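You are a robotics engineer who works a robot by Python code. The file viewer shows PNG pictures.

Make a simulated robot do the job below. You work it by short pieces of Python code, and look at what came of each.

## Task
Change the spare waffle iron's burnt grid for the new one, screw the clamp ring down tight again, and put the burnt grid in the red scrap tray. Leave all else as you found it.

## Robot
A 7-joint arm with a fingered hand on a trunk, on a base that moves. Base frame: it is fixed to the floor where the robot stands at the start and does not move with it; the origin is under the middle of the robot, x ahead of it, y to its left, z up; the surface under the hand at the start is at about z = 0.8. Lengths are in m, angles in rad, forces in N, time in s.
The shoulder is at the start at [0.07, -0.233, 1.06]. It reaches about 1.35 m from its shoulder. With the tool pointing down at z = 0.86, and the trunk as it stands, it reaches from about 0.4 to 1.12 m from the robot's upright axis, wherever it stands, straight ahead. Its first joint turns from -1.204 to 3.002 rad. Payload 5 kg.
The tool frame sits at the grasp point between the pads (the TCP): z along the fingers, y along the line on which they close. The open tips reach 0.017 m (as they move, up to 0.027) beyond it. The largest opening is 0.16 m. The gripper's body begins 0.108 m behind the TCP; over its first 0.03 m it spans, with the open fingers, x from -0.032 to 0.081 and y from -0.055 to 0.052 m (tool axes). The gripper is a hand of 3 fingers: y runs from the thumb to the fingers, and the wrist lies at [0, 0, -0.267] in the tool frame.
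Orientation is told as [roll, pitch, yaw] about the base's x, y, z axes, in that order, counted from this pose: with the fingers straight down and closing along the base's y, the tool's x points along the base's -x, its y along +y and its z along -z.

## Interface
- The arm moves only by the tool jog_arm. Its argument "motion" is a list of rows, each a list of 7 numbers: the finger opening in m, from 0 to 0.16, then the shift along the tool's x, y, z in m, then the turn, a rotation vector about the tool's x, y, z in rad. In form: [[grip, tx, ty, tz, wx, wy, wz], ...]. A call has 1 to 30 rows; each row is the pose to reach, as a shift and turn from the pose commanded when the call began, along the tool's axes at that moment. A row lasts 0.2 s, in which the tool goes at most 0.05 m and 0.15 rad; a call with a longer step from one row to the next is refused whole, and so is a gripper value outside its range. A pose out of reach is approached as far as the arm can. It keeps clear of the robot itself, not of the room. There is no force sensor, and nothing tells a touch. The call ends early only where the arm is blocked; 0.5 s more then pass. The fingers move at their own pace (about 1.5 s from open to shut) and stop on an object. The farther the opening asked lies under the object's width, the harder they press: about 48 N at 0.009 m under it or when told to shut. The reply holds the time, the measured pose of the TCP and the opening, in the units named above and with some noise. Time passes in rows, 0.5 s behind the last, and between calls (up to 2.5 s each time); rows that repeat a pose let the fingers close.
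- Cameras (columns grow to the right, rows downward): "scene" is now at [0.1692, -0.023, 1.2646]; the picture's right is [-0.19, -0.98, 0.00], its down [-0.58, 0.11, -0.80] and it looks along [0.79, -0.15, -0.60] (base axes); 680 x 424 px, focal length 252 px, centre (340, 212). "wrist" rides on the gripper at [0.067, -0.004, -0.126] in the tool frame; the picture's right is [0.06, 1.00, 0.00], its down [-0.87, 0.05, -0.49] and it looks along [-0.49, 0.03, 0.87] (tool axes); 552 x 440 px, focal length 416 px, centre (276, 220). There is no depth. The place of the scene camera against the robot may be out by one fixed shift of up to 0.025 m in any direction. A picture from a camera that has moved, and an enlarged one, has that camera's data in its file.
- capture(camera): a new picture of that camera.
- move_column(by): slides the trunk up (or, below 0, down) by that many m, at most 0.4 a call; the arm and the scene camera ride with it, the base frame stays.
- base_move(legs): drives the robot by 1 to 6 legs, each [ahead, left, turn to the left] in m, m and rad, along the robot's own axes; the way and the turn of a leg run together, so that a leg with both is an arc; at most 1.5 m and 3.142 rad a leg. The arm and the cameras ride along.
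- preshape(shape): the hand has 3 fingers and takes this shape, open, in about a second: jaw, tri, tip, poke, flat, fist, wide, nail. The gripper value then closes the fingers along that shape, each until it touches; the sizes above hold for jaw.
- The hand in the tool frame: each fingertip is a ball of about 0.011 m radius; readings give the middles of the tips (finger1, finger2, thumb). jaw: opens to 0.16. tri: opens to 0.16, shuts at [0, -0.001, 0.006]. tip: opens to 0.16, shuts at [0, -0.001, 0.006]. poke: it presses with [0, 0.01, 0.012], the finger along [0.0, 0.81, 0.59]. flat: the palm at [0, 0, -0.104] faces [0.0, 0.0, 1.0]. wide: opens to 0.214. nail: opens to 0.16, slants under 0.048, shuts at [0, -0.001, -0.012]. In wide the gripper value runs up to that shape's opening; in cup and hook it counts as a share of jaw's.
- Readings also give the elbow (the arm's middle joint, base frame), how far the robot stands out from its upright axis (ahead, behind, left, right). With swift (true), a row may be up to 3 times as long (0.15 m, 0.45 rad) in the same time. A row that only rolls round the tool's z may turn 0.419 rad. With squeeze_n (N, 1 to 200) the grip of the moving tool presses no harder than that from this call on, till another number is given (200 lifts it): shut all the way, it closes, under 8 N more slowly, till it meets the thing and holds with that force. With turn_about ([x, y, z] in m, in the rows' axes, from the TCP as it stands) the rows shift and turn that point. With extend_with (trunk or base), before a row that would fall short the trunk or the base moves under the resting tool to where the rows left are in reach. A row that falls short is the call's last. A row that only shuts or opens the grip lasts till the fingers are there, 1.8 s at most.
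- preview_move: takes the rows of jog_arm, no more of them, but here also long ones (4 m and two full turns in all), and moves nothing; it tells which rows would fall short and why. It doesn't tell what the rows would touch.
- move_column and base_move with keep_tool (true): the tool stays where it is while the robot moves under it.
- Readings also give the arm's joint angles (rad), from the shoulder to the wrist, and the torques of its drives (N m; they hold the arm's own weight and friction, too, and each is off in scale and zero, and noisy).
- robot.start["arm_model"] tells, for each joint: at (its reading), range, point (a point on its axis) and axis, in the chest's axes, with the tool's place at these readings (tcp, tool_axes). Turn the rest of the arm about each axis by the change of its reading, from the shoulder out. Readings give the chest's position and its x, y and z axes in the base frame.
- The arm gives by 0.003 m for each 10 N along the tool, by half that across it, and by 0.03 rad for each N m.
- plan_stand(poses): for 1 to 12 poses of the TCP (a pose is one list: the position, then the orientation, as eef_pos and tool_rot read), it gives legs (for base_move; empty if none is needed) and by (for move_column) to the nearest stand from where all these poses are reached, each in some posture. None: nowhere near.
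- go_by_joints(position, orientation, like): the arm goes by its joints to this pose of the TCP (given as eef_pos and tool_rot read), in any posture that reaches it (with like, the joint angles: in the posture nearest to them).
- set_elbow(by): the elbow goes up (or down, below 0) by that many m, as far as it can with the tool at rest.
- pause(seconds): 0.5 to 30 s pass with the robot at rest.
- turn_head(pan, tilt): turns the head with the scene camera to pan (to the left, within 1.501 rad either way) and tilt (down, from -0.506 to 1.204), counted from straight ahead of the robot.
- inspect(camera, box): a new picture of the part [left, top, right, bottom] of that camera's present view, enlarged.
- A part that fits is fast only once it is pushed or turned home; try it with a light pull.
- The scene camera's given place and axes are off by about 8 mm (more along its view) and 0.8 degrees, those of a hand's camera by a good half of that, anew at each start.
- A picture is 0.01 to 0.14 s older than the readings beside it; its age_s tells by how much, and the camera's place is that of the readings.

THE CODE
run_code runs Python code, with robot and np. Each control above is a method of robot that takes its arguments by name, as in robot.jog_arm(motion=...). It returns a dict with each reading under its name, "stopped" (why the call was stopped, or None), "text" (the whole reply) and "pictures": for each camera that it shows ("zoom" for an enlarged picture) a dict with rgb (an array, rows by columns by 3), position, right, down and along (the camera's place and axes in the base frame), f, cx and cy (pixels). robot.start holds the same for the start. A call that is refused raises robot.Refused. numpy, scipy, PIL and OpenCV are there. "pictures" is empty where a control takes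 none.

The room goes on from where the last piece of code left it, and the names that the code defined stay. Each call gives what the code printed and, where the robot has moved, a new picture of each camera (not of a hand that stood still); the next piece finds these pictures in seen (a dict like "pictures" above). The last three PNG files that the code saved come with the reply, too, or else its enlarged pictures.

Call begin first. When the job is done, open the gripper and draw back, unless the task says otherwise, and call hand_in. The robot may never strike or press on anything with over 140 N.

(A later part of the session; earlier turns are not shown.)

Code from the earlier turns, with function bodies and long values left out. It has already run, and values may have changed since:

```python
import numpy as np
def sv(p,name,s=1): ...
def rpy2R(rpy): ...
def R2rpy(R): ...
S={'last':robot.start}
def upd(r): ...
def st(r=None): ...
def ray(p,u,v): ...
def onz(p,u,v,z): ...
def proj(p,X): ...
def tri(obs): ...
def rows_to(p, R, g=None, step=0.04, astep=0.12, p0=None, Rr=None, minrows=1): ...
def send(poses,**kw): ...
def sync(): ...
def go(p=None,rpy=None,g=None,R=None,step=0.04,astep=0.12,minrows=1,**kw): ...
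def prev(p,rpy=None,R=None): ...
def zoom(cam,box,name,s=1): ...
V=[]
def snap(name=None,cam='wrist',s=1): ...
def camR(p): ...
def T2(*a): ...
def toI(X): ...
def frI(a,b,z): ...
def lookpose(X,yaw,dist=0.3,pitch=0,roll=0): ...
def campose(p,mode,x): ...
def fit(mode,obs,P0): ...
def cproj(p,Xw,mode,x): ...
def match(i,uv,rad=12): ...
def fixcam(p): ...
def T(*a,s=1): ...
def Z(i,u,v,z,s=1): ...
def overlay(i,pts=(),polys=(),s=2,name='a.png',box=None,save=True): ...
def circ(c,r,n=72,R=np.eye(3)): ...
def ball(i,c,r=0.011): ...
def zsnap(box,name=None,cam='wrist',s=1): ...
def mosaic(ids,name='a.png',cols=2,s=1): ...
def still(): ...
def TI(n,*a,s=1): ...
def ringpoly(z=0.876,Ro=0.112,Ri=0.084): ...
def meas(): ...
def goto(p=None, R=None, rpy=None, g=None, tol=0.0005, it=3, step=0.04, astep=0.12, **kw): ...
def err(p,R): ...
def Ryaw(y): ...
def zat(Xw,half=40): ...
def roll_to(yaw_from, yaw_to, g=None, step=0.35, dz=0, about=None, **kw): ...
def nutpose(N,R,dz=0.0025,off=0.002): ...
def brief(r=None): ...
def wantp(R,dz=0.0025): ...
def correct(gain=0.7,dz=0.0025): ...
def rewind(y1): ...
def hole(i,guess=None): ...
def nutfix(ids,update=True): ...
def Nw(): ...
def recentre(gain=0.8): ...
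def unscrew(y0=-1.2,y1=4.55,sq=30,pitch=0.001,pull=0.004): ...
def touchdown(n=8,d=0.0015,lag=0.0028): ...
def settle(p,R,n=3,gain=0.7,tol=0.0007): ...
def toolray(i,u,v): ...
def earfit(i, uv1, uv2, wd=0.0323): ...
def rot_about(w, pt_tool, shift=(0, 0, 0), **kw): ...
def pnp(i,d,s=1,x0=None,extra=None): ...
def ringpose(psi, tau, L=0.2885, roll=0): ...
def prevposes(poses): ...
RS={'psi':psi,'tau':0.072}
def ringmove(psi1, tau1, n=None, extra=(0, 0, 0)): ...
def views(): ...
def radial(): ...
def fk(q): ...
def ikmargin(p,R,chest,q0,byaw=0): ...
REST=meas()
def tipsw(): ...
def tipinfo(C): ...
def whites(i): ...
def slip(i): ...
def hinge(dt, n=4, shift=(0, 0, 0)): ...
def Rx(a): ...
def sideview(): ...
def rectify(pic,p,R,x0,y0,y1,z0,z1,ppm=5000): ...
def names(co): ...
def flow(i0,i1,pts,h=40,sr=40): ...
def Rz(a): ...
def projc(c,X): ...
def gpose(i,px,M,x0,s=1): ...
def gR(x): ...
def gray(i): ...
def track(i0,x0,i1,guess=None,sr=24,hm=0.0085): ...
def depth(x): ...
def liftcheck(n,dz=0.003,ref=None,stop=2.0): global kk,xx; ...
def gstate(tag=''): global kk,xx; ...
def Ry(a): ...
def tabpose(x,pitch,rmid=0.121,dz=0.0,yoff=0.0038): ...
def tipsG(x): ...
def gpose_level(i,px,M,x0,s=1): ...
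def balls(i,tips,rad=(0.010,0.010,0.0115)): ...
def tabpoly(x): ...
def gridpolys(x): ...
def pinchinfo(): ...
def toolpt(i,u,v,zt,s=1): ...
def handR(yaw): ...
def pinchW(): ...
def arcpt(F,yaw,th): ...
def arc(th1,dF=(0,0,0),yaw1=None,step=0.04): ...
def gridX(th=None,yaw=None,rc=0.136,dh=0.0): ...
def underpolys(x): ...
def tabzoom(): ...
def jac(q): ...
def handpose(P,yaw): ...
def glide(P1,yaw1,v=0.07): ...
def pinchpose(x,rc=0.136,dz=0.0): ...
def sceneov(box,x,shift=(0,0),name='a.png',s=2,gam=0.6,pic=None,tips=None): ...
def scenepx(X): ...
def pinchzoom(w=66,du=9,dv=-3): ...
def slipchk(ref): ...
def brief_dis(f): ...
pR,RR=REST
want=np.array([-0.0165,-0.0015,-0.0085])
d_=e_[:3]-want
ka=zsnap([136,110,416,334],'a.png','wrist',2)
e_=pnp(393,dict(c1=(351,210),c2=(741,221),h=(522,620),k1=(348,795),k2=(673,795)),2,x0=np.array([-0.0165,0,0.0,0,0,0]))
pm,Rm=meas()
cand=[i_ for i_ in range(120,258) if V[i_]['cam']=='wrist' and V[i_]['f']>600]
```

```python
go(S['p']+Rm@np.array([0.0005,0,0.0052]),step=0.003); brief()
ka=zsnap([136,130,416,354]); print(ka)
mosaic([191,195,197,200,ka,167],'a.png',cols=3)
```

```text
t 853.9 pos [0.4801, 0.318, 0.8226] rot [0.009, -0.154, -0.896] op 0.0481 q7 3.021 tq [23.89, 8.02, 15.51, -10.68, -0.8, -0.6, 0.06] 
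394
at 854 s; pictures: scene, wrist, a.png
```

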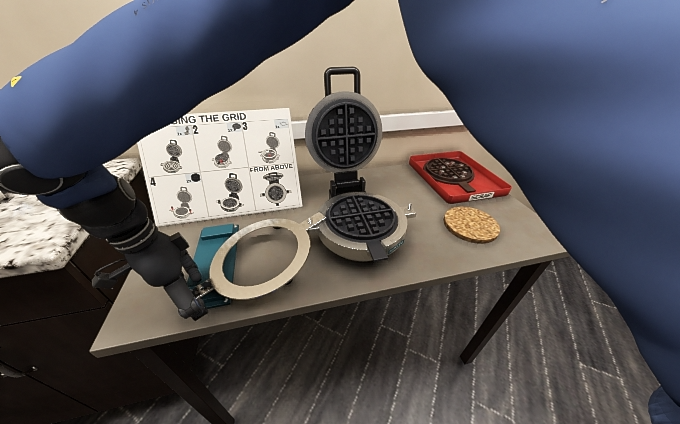

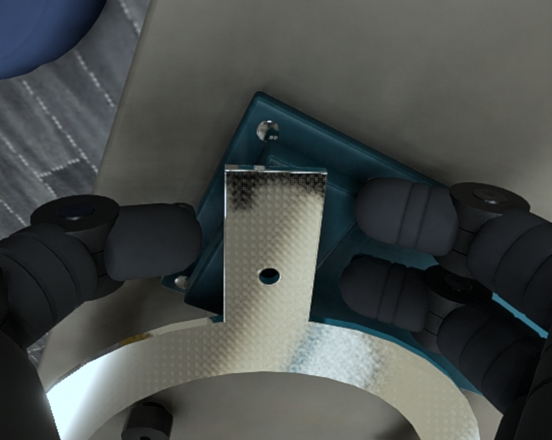

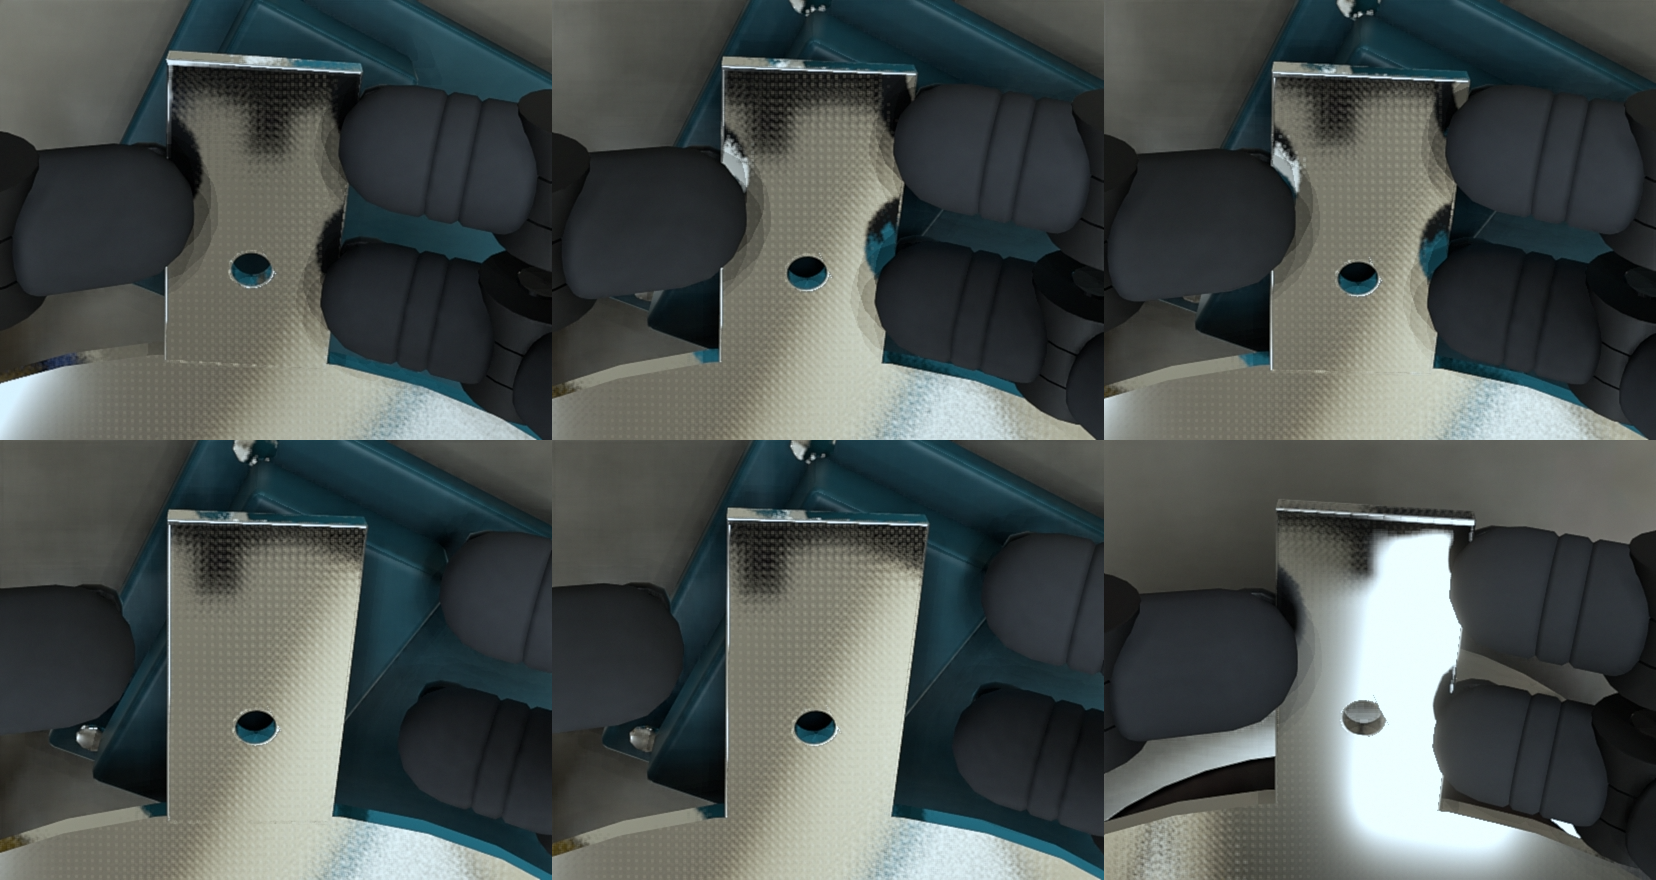

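```python
go(S['p']+np.array([0,0,0.001]),g=0.047)
go(g=0.0,minrows=4,squeeze_n=40); brief(); print(S['last']['fingertips'])
ka=zsnap([136,130,416,354])
RS['tau']=-0.155
ringmove(RS['psi'],-0.11); kb,sb=views()
mosaic([197,ka,kb,191],'a.png',cols=2); sv(sb,'b.png')
```

```text
t 856.1 pos [0.4797, 0.3167, 0.8228] rot [0.007, -0.154, -0.896] op 0.0248 q7 3.019 tq [24.76, 8.69, 13.77, -13.56, -1.22, -0.71, -0.08] 
[[0.0148, 0.022, -0.0125], [-0.0153, 0.021, -0.0114], [0.0, -0.0271, -0.0124]]
psi 156 tau -0.11 off(tool) [0.0005 0.0008 0.0026] rot [-0.002 -0.002 -0.001] op 0.0229 q [2.094, -0.288, -1.806, 1.831, -1.182, 0.368, 3.007] tq [-13.97, -0.35, -0.59, 0.02] 
Traceback (most recent call last):
  File "code162", line 6, in <module>
    mosaic([197,ka,kb,191],'a.png',cols=2); sv(sb,'b.png')
                                            ~~^^^^^^^^^^^^
  File "code1", line 7, in sv
    im=Image.fromarray(p['rgb'].astype(np.uint8))
                       ~^^^^^^^
TypeError: 'int' object is not subscriptable
at 857 s; pictures: scene, wrist, a.png
```

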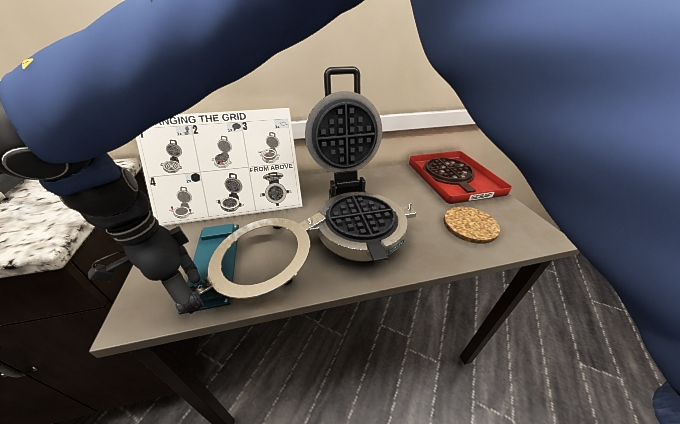

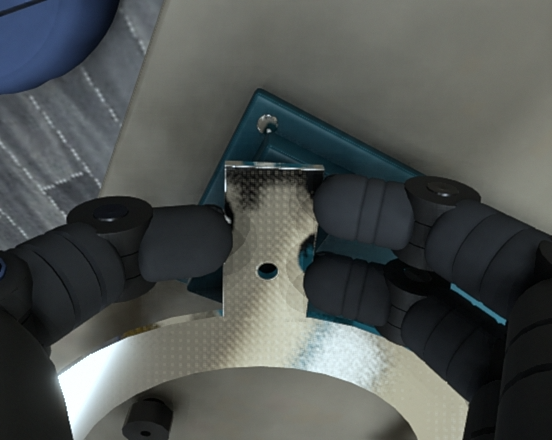

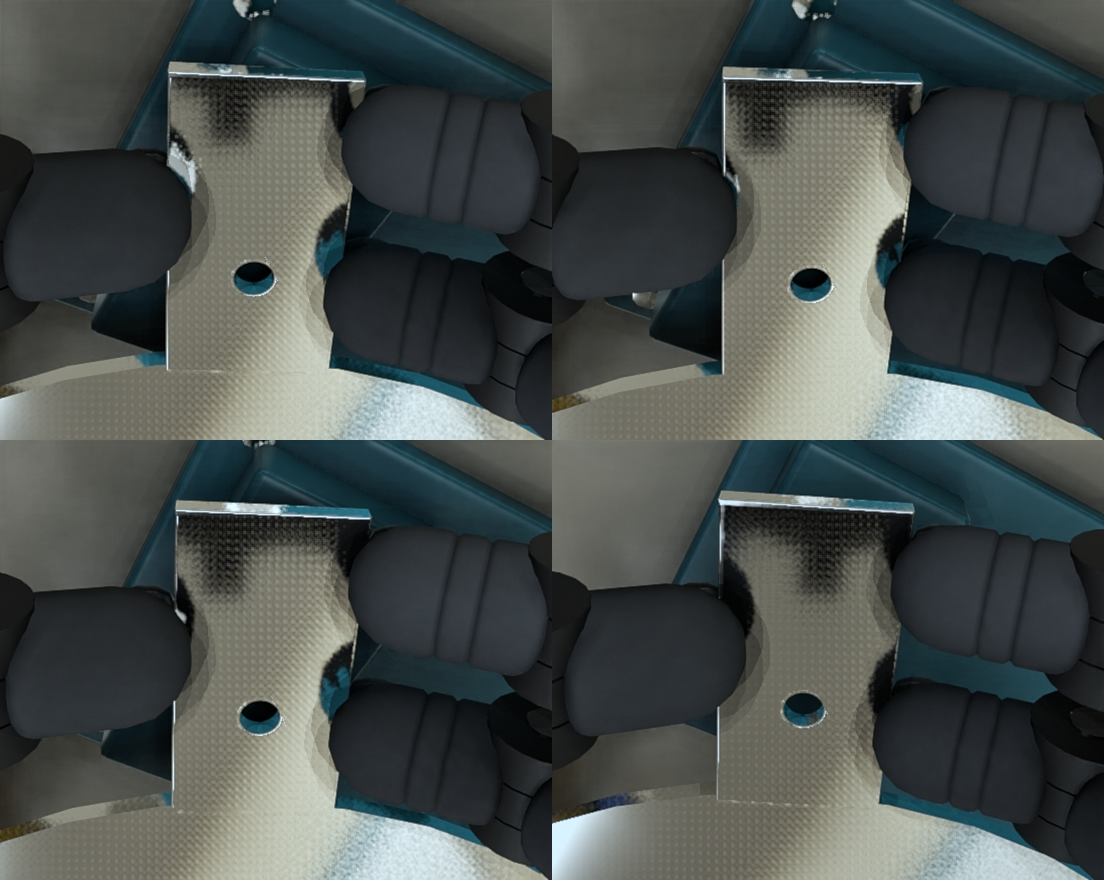

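```python
rad=np.radians
ids=[]
for ps_,ta_ in [(155.5,-0.03),(148,0),(136,0),(122,0)]:
    ringmove(rad(ps_),ta_); ids+=list(views())
mosaic(ids[0::2],'a.png',cols=2); mosaic(ids[1::2],'b.png',cols=2)
```

```text
psi 156 tau -0.03 off(tool) [0.0003 0.0002 0.0027] rot [-0.007 -0.001 -0.005] op 0.0215 q [2.084, -0.225, -1.768, 1.852, -1.159, 0.379, 2.995] tq [-13.51, -0.52, -0.69, -0.06] 
psi 148 tau 0.00 off(tool) [ 0.0007 -0.0004  0.0038] rot [-0.005 -0.004 -0.002] op 0.0203 q [2.086, -0.176, -1.737, 1.951, -1.14, 0.367, 2.93] tq [-13.78, -0.19, -0.56, -0.07] 
psi 136 tau 0.00 off(tool) [ 0.0016 -0.0002  0.0034] rot [-0.003  0.001  0.002] op 0.0198 q [2.108, -0.122, -1.724, 2.105, -1.101, 0.34, 2.824] tq [-12.01, 1.6, -0.34, 0.04] 
psi 122 tau 0.00 off(tool) [ 0.0015 -0.0001  0.0031] rot [-0.003  0.006 -0.   ] op 0.0197 q [2.124, -0.042, -1.714, 2.265, -1.08, 0.314, 2.658] tq [-11.12, 1.37, -0.35, 0.0]
at 864 s; pictures: scene, wrist, a.png, b.png
```

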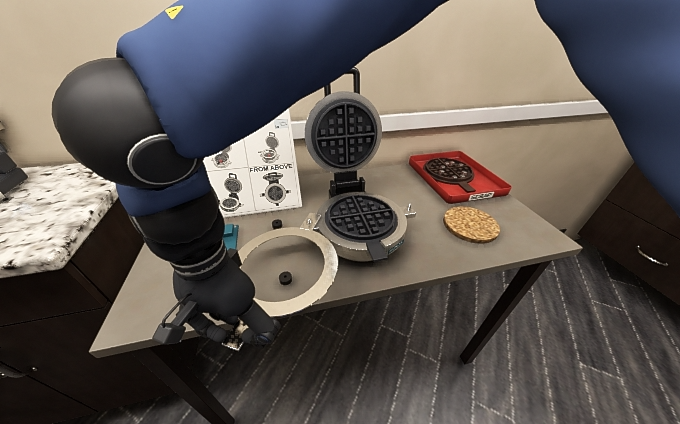

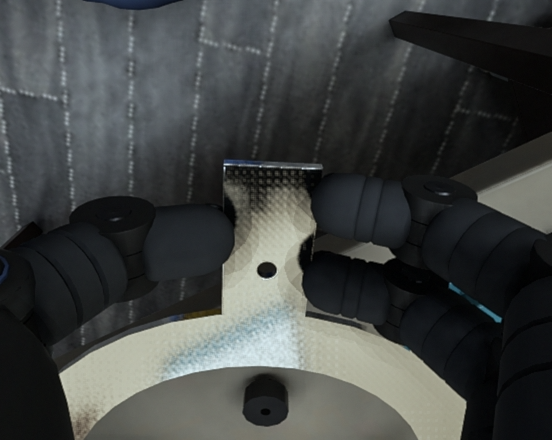

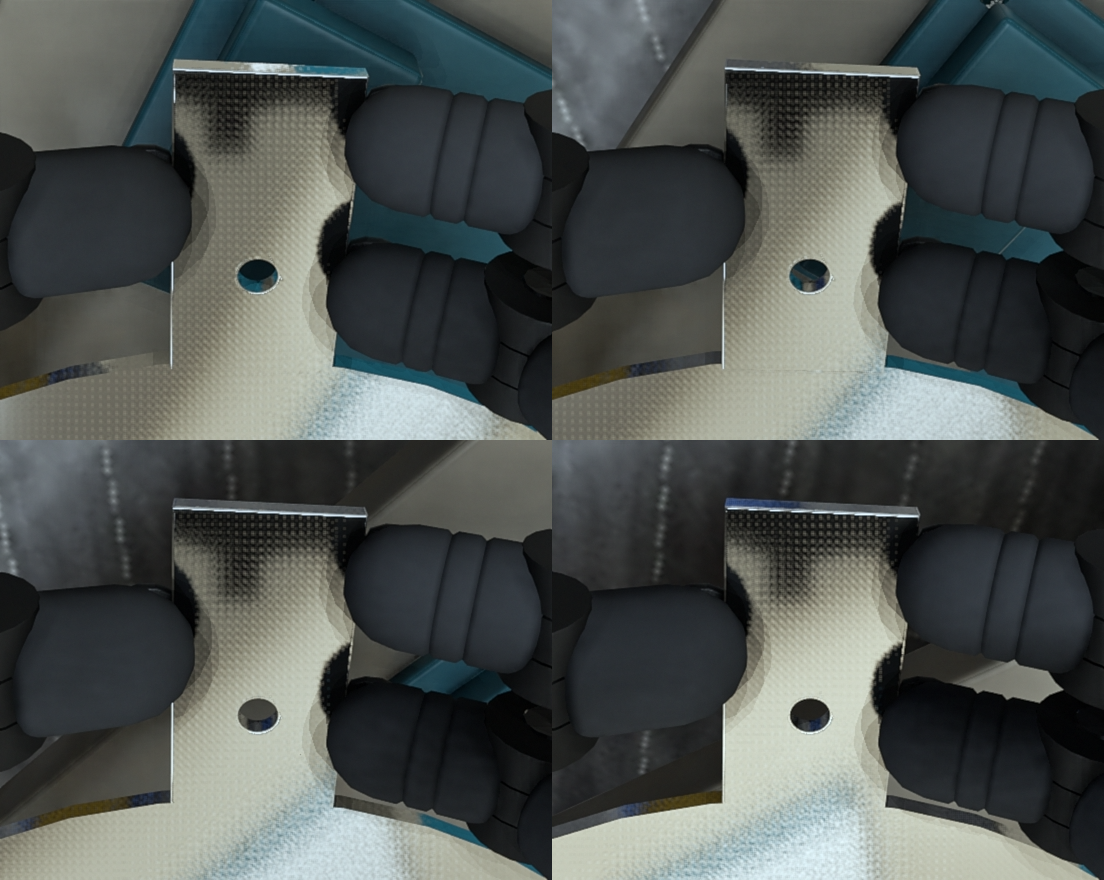

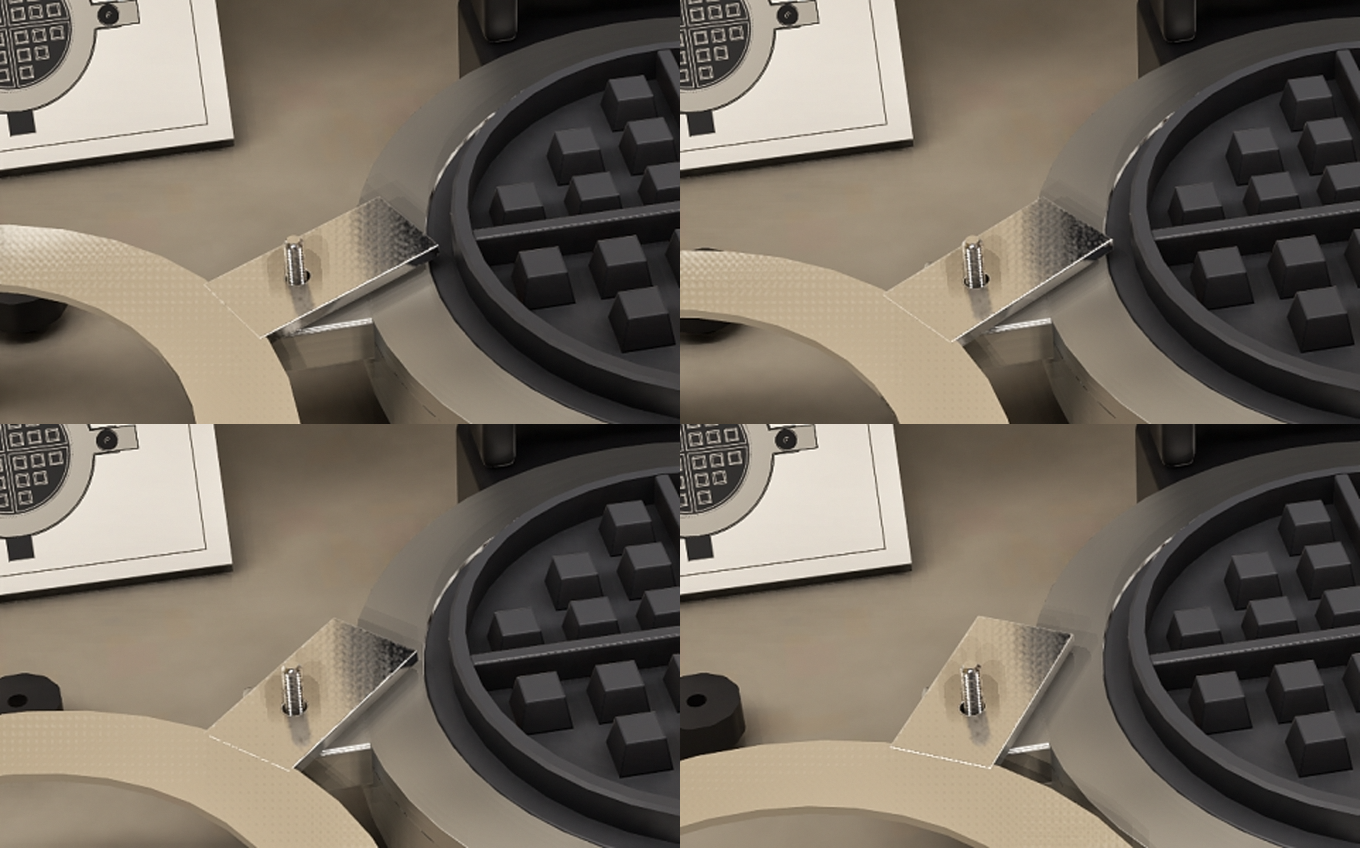

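```python
ids=[]
ringmove(rad(108),0.01,extra=-0.0015*radial()+np.array([0,0,0.002])); ids+=list(views())
for ps_,ta_ in [(100,0.03),(96,0.08),(88,0.15)]:
    ringmove(rad(ps_),ta_); ids+=list(views())
mosaic(ids[0::2],'a.png',cols=2); mosaic(ids[1::2],'b.png',cols=2)
```

```text
psi 108 tau 0.01 off(tool) [-0.0006 -0.0003  0.0029] rot [-0.008 -0.004  0.002] op 0.0196 q [2.136, 0.072, -1.714, 2.405, -1.072, 0.3, 2.44] tq [-12.93, -0.72, -0.59, -0.01] 
psi 100 tau 0.03 off(tool) [-0.0002 -0.0001  0.0033] rot [-0.004  0.    -0.   ] op 0.0196 q [2.143, 0.148, -1.724, 2.456, -1.065, 0.325, 2.272] tq [-13.04, -0.37, -0.56, -0.03] 
psi 96 tau 0.08 off(tool) [ 0.0006 -0.0001  0.0034] rot [-0.006 -0.004  0.002] op 0.0196 q [2.15, 0.216, -1.717, 2.457, -1.065, 0.398, 2.154] tq [-12.77, -0.19, -0.49, 0.03] 
psi 88 tau 0.15 off(tool) [0.0056 0.0038 0.0013] rot [-0.013 -0.001  0.004] op 0.0184 q [2.173, 0.316, -1.73, 2.454, -1.072, 0.518, 1.93] tq [-20.21, -8.94, -2.48, -0.14]
at 869 s; pictures: scene, wrist, a.png, b.png
```

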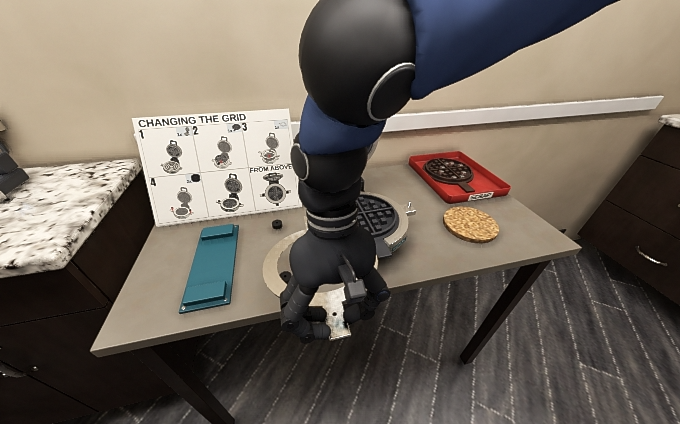

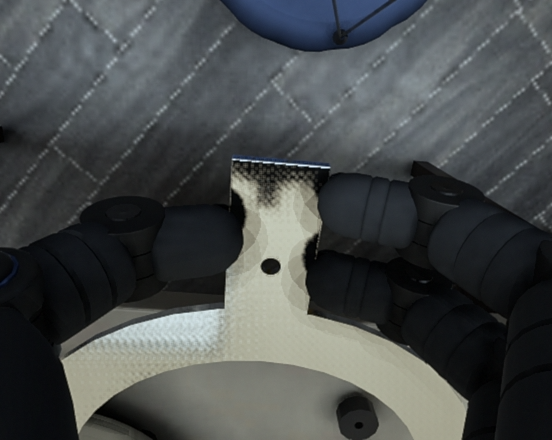

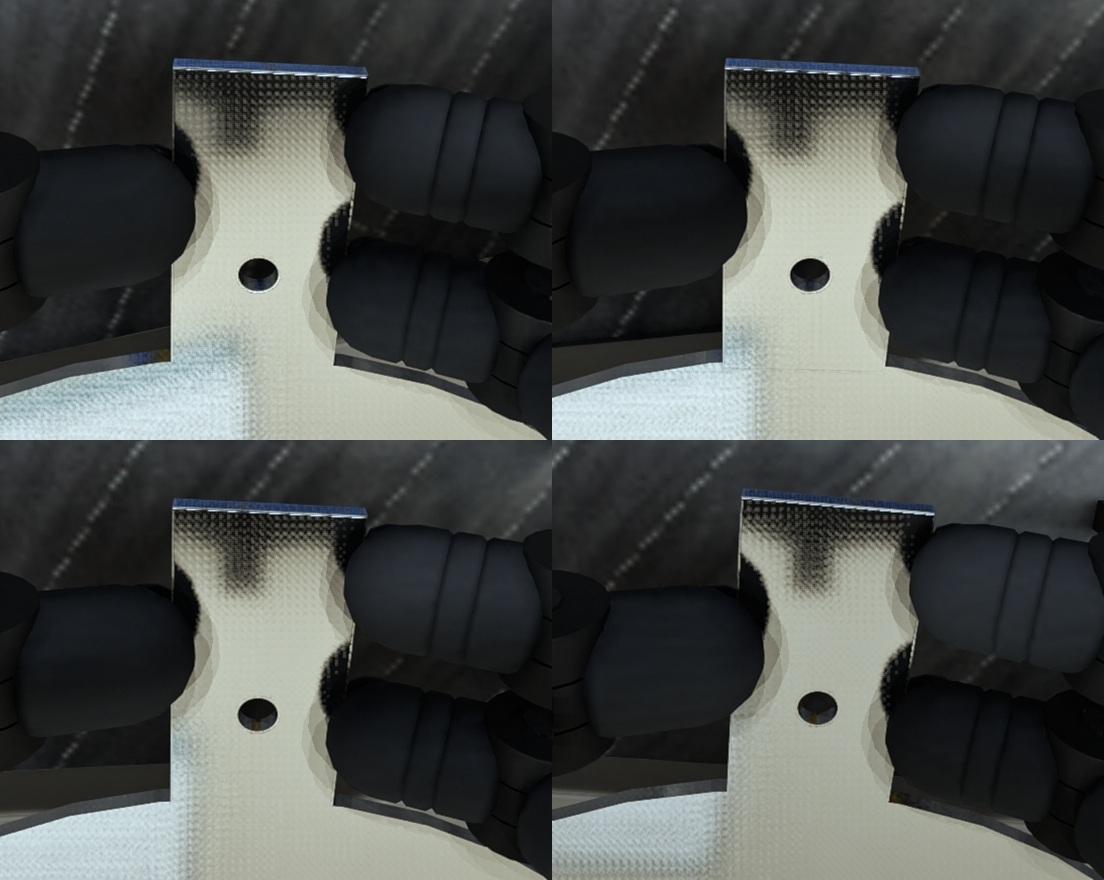

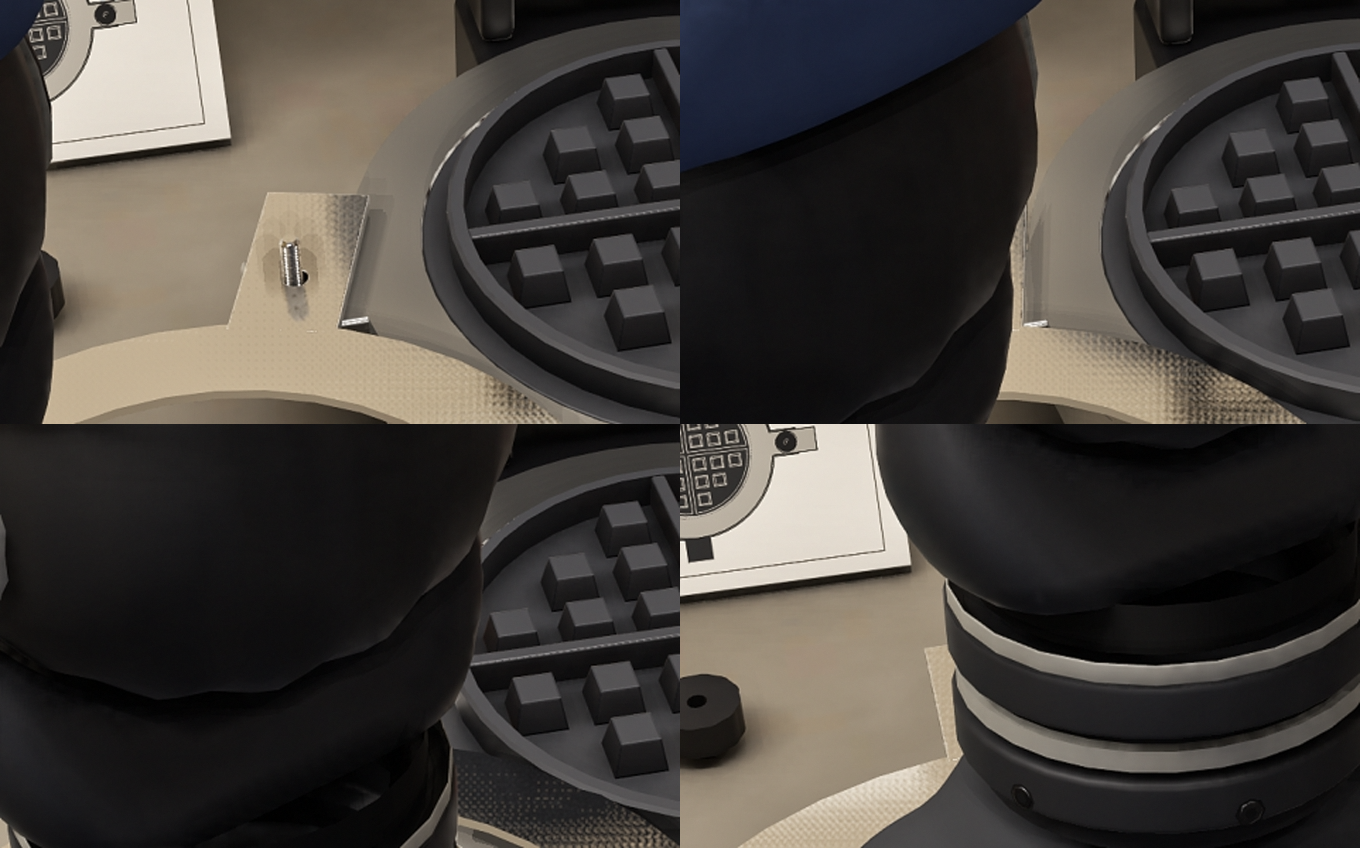

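```python
ids=[]
ringmove(rad(100),0.15,n=4)
ringmove(rad(100),0.27); ids+=list(views())
for ps_ in [96,92,88]:
    r=ringmove(rad(ps_),0.27,n=3)
    if abs(r['joint torques'][4]+0.3)>3 or abs(r['joint torques'][5]+0.5)>3: break
ids+=list(views())
mosaic(ids[0::2],'a.png',cols=2); mosaic(ids[1::2],'b.png',cols=2)
```

```text
psi 100 tau 0.15 off(tool) [ 0.0022 -0.0046  0.0024] rot [-0.001 -0.006 -0.005] op 0.0176 q [2.15, 0.218, -1.698, 2.396, -1.054, 0.499, 2.185] tq [-20.45, 2.29, -2.02, 0.2] 
psi 100 tau 0.27 off(tool) [ 0.0019 -0.0041  0.0038] rot [-0.004  0.002 -0.005] op 0.0164 q [2.161, 0.264, -1.686, 2.318, -1.045, 0.677, 2.108] tq [-20.36, 3.6, -1.08, 0.13] 
psi 96 tau 0.27 off(tool) [ 0.0026 -0.0009  0.003 ] rot [-0.008  0.002  0.001] op 0.0164 q [2.168, 0.29, -1.696, 2.332, -1.061, 0.689, 2.025] tq [-19.5, -0.99, -1.45, 0.18] 
psi 92 tau 0.27 off(tool) [ 0.0019 -0.0015  0.0012] rot [-0.009  0.001 -0.   ] op 0.0164 q [2.187, 0.314, -1.714, 2.349, -1.072, 0.7, 1.934] tq [-16.16, -0.41, -0.77, 0.05] 
psi 88 tau 0.27 off(tool) [0.0038 0.0001 0.0014] rot [-0.007 -0.002  0.002] op 0.0163 q [2.197, 0.333, -1.728, 2.36, -1.093, 0.707, 1.838] tq [-18.79, -0.29, -1.14, -0.21]
at 874 s; pictures: scene, wrist, a.png, b.png
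```

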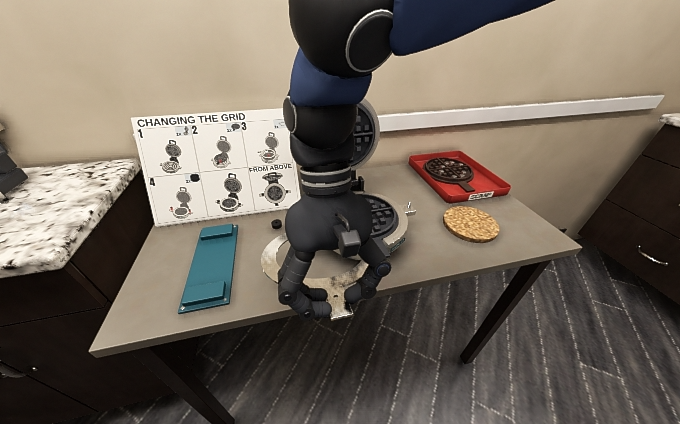

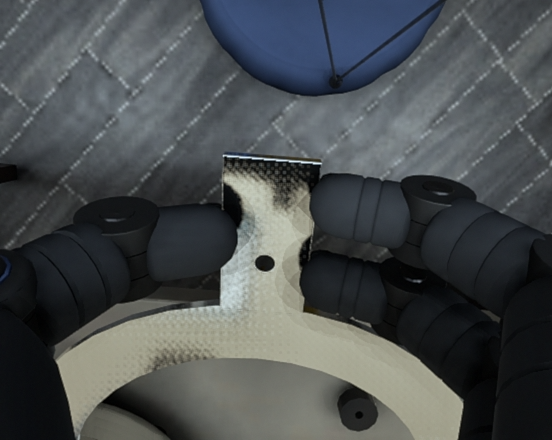

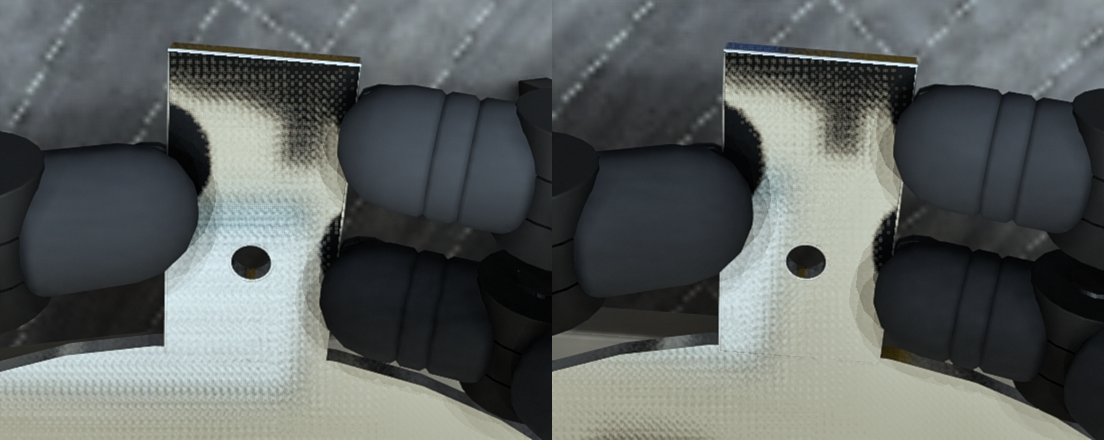

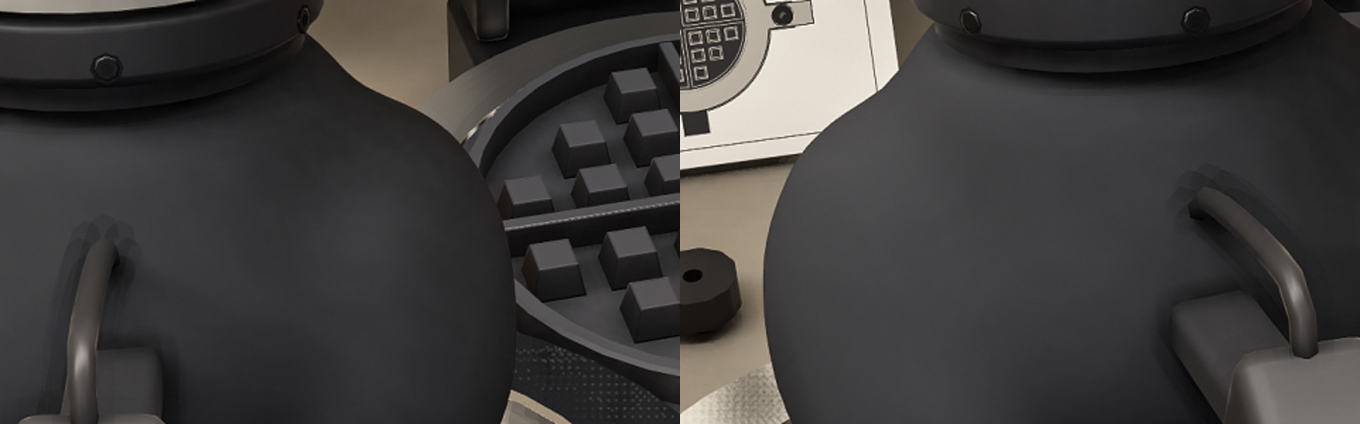

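```python
e_=pnp(len(V)-2,dict(c1=(724-552,50),c2=(916-552,65),h=(806-552,261),k1=(718-552,344),k2=(881-552,357)),1)
e0_=pnp(len(V)-8,dict(c1=(173,508-440),c2=(367,518-440),h=(258,715-440),k1=(170,801-440),k2=(334,805-440)),1)
u_=S['R'][:,0].copy()
for _ in range(4):
    go(S['p']+0.0015*u_); pm,Rm=meas(); p0_,R0_=ringpose(RS['psi'],RS['tau']); print(np.round(R0_.T@(pm-p0_),4),np.round(R0_.T@(S['p']-p0_),4),S['last']['joint torques'])
    if S['last']['joint torques'][5]>0.6: break
```

```text
hole in tool [-0.0151 -0.0032 -0.0011] rot [-0.032 -0.014  0.012] res 2.0
hole in tool [-0.0168 -0.0023 -0.0031] rot [ 0.033 -0.     0.003] res 2.1
[ 0.0021 -0.0008  0.001 ] [-0.0018 -0.0018  0.0016] [25.28, -4.39, 14.67, -15.23, 0.52, -0.63, -0.23]
[0.0025 0.001  0.0019] [-0.0003 -0.0019  0.0016] [24.89, -4.51, 13.47, -15.02, 0.54, -0.45, -0.19]
[ 0.0033 -0.0006  0.0025] [ 0.0012 -0.0019  0.0016] [24.92, -4.93, 15.04, -10.55, 1.22, 1.0, -0.28]
at 876 s; pictures: scene, wrist
```

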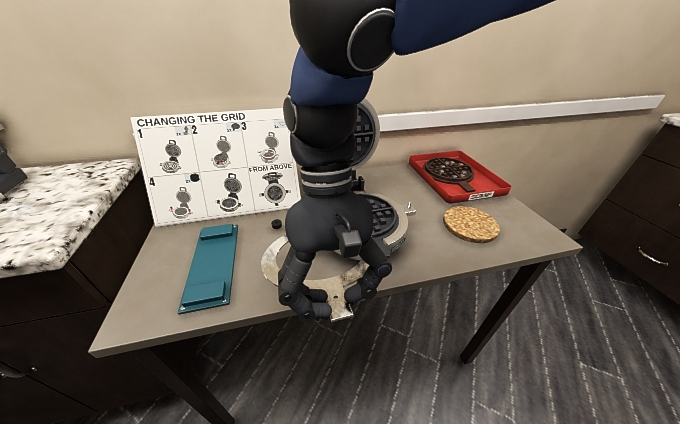

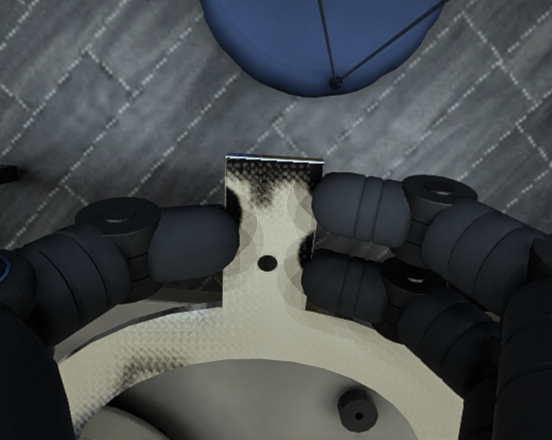

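```python
go(S['p']-0.0024*u_); brief()
ids=[]
def swing(lst,tau=0.27,lim=3.0):
    for ps_ in lst:
        r=ringmove(rad(ps_),tau,n=3)
        if abs(r['joint torques'][4]+0.3)>lim or abs(r['joint torques'][5]+0.6)>lim: print('LOAD'); return False
    return True
if swing([83,78,73]):
    ids+=list(views())
    swing([67,60])
ids+=list(views())
mosaic(ids[0::2],'a.png',cols=2); mosaic(ids[1::2],'b.png',cols=2)
```

```text
t 876.9 pos [0.3852, 0.0163, 0.9462] rot [0.005, 0.272, 0.28] op 0.0159 q7 1.838 tq [23.5, -4.77, 14.88, -15.19, 0.73, -0.2, -0.2] 
psi 83 tau 0.27 off(tool) [ 0.0035 -0.0001  0.0016] rot [-0.007 -0.001  0.002] op 0.0159 q [2.218, 0.36, -1.756, 2.374, -1.112, 0.717, 1.71] tq [-14.58, 0.2, -0.33, -0.15] 
psi 78 tau 0.27 off(tool) [0.0041 0.0008 0.0027] rot [-0.012 -0.003  0.002] op 0.0159 q [2.231, 0.387, -1.778, 2.379, -1.143, 0.719, 1.576] tq [-16.36, -0.12, -0.66, -0.16] 
psi 73 tau 0.27 off(tool) [ 0.0027 -0.0012  0.0012] rot [-0.005 -0.006 -0.005] op 0.0159 q [2.253, 0.408, -1.819, 2.381, -1.171, 0.714, 1.429] tq [-16.99, -0.18, -0.75, -0.14] 
psi 67 tau 0.27 off(tool) [0.0041 0.0008 0.0007] rot [-0.009 -0.004 -0.   ] op 0.0159 q [2.269, 0.433, -1.85, 2.375, -1.211, 0.709, 1.26] tq [-17.74, -0.11, -1.17, -0.2] 
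psi 60 tau 0.27 off(tool) [0.0042 0.0001 0.0022] rot [-0.009 -0.005 -0.003] op 0.0159 q [2.316, 0.449, -1.932, 2.36, -1.22, 0.695, 1.056] tq [-16.15, -0.33, -0.77, -0.24]
at 882 s; pictures: scene, wrist, a.png, b.png
```

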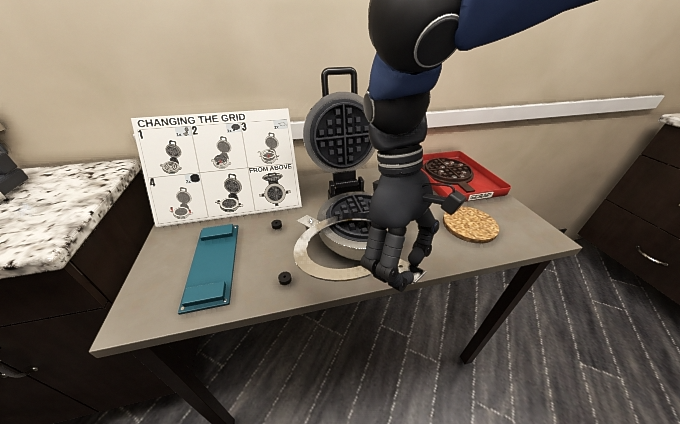

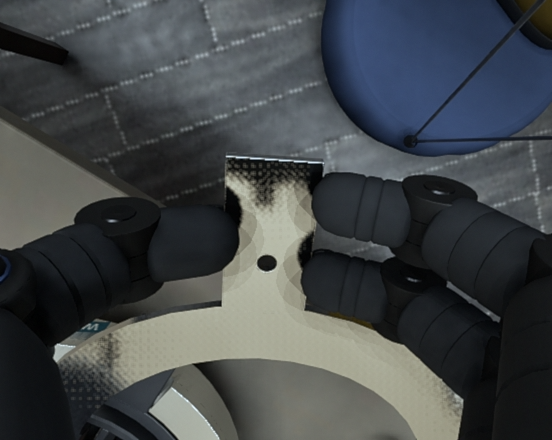

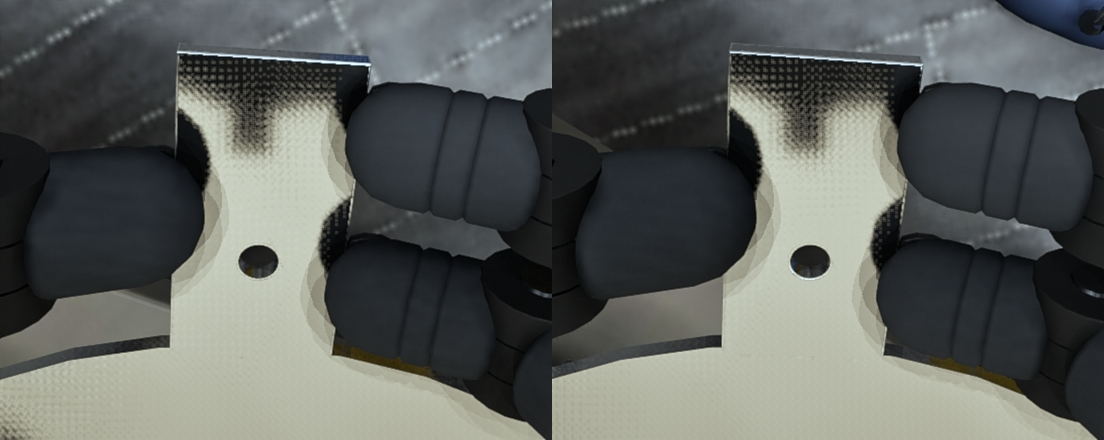

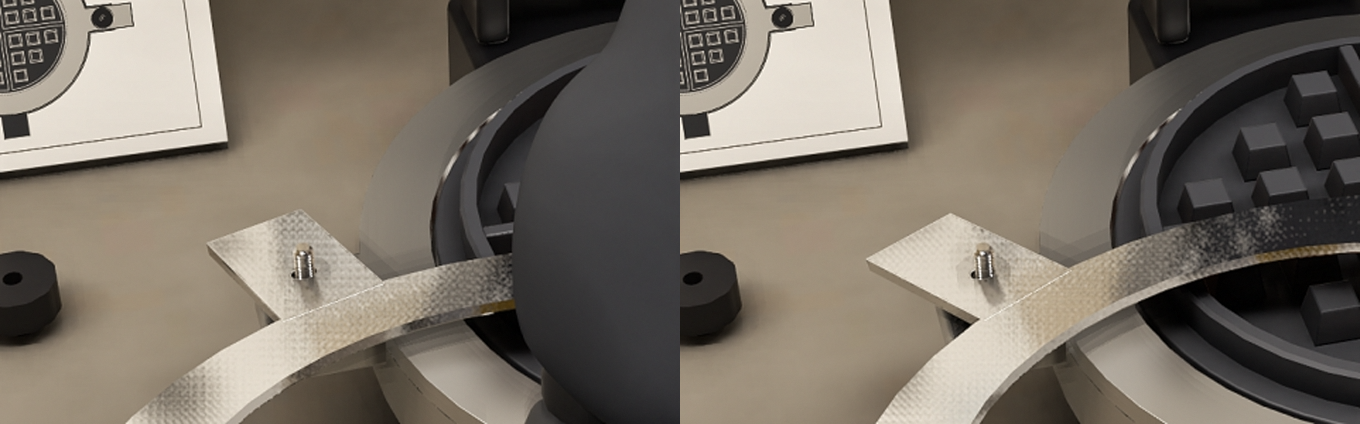

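```python
ids=[]
if swing([53,45,38,30]):
    ids+=list(views())
    if swing([22,15,8,0]): pass
ids+=list(views())
mosaic(ids[0::2],'a.png',cols=2); mosaic(ids[1::2],'b.png',cols=2)
```

```text
psi 53 tau 0.27 off(tool) [0.0041 0.0029 0.002 ] rot [-0.011 -0.004  0.   ] op 0.0159 q [2.358, 0.452, -2.012, 2.334, -1.225, 0.675, 0.857] tq [-16.63, -0.07, -0.96, -0.04] 
psi 45 tau 0.27 off(tool) [0.0056 0.004  0.0026] rot [-0.014 -0.006  0.002] op 0.0159 q [2.374, 0.463, -2.07, 2.299, -1.257, 0.637, 0.634] tq [-16.04, -0.55, -0.83, -0.08] 
psi 38 tau 0.27 off(tool) [0.0052 0.0029 0.0047] rot [-0.009 -0.006 -0.002] op 0.016 q [2.375, 0.464, -2.112, 2.253, -1.288, 0.599, 0.431] tq [-16.36, -0.95, -0.91, 0.03] 
psi 30 tau 0.27 off(tool) [0.0043 0.0031 0.004 ] rot [-0.01  -0.006 -0.006] op 0.0163 q [2.381, 0.457, -2.159, 2.197, -1.299, 0.559, 0.216] tq [-16.21, 0.61, -0.79, -0.04] 
psi 22 tau 0.27 off(tool) [0.0047 0.0046 0.0021] rot [-0.004 -0.004 -0.004] op 0.0164 q [2.384, 0.442, -2.197, 2.138, -1.3, 0.52, 0.023] tq [-17.08, 2.34, -0.73, -0.08] 
psi 15 tau 0.27 off(tool) [0.0049 0.0055 0.0025] rot [-0.008  0.002 -0.005] op 0.0164 q [2.374, 0.424, -2.22, 2.073, -1.304, 0.49, -0.152] tq [-16.49, 4.97, -0.45, 0.09] 
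LOAD
at 888 s; pictures: scene, wrist, a.png, b.png
```

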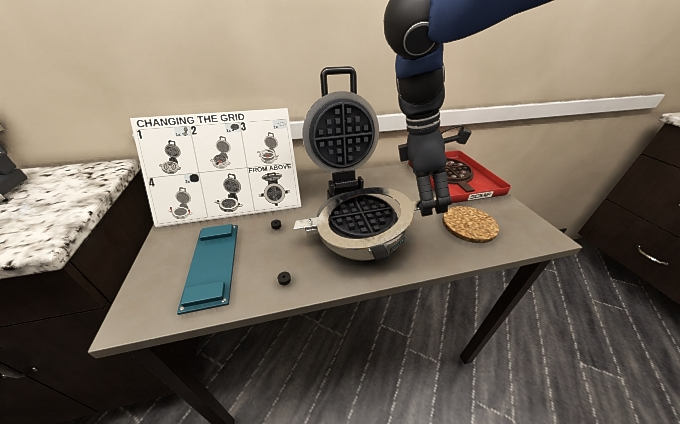

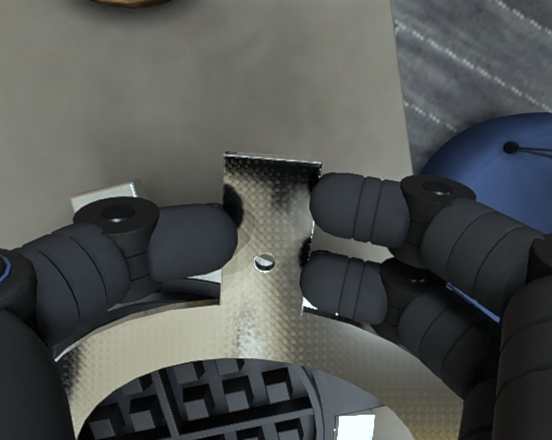

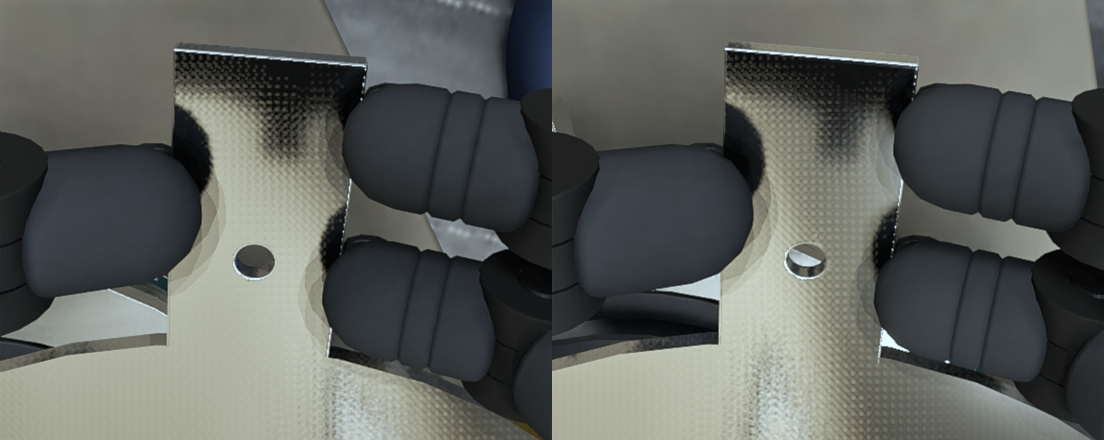

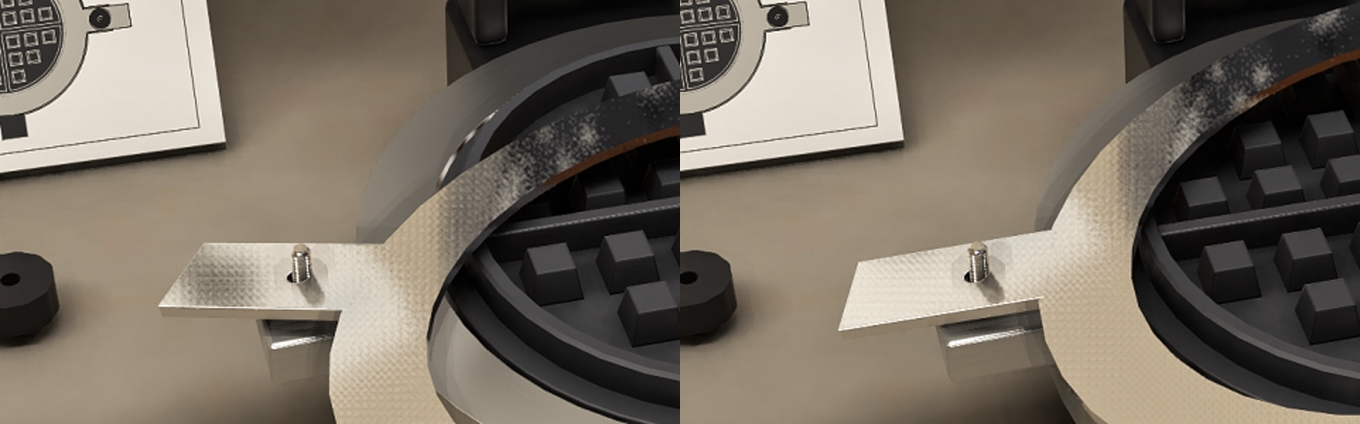

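```python
go(S['p']+0.004*S['R'][:,0]); brief()
ids=[]
r=ringmove(rad(8),0.27,n=3,extra=0.001*radial()); 
r=ringmove(rad(2),0.27,n=3); ids+=list(views())
k=snap('a.png','wrist',2); print(k)
mosaic(ids[1::2],'b.png',cols=1); zsnap([370,170,460,240],'c.png','scene',1)
```

```text
t 888.5 pos [0.6447, -0.1887, 0.9481] rot [0.007, 0.269, 1.561] op 0.0164 q7 -0.15 tq [27.97, -9.47, 16.02, -16.14, 0.44, -0.58, -0.02] 
psi 8 tau 0.27 off(tool) [0.0045 0.0046 0.0036] rot [-0.007 -0.001 -0.006] op 0.0162 q [2.368, 0.41, -2.248, 2.016, -1.286, 0.461, -0.316] tq [-15.28, -3.36, -1.04, -0.11] 
psi 2 tau 0.27 off(tool) [0.0038 0.0053 0.0033] rot [-0.007 -0.001 -0.006] op 0.0163 q [2.361, 0.386, -2.269, 1.962, -1.265, 0.443, -0.443] tq [-17.89, -3.2, -0.9, -0.06] 
428
at 891 s; pictures: scene, wrist, a.png, b.png, c.png
```

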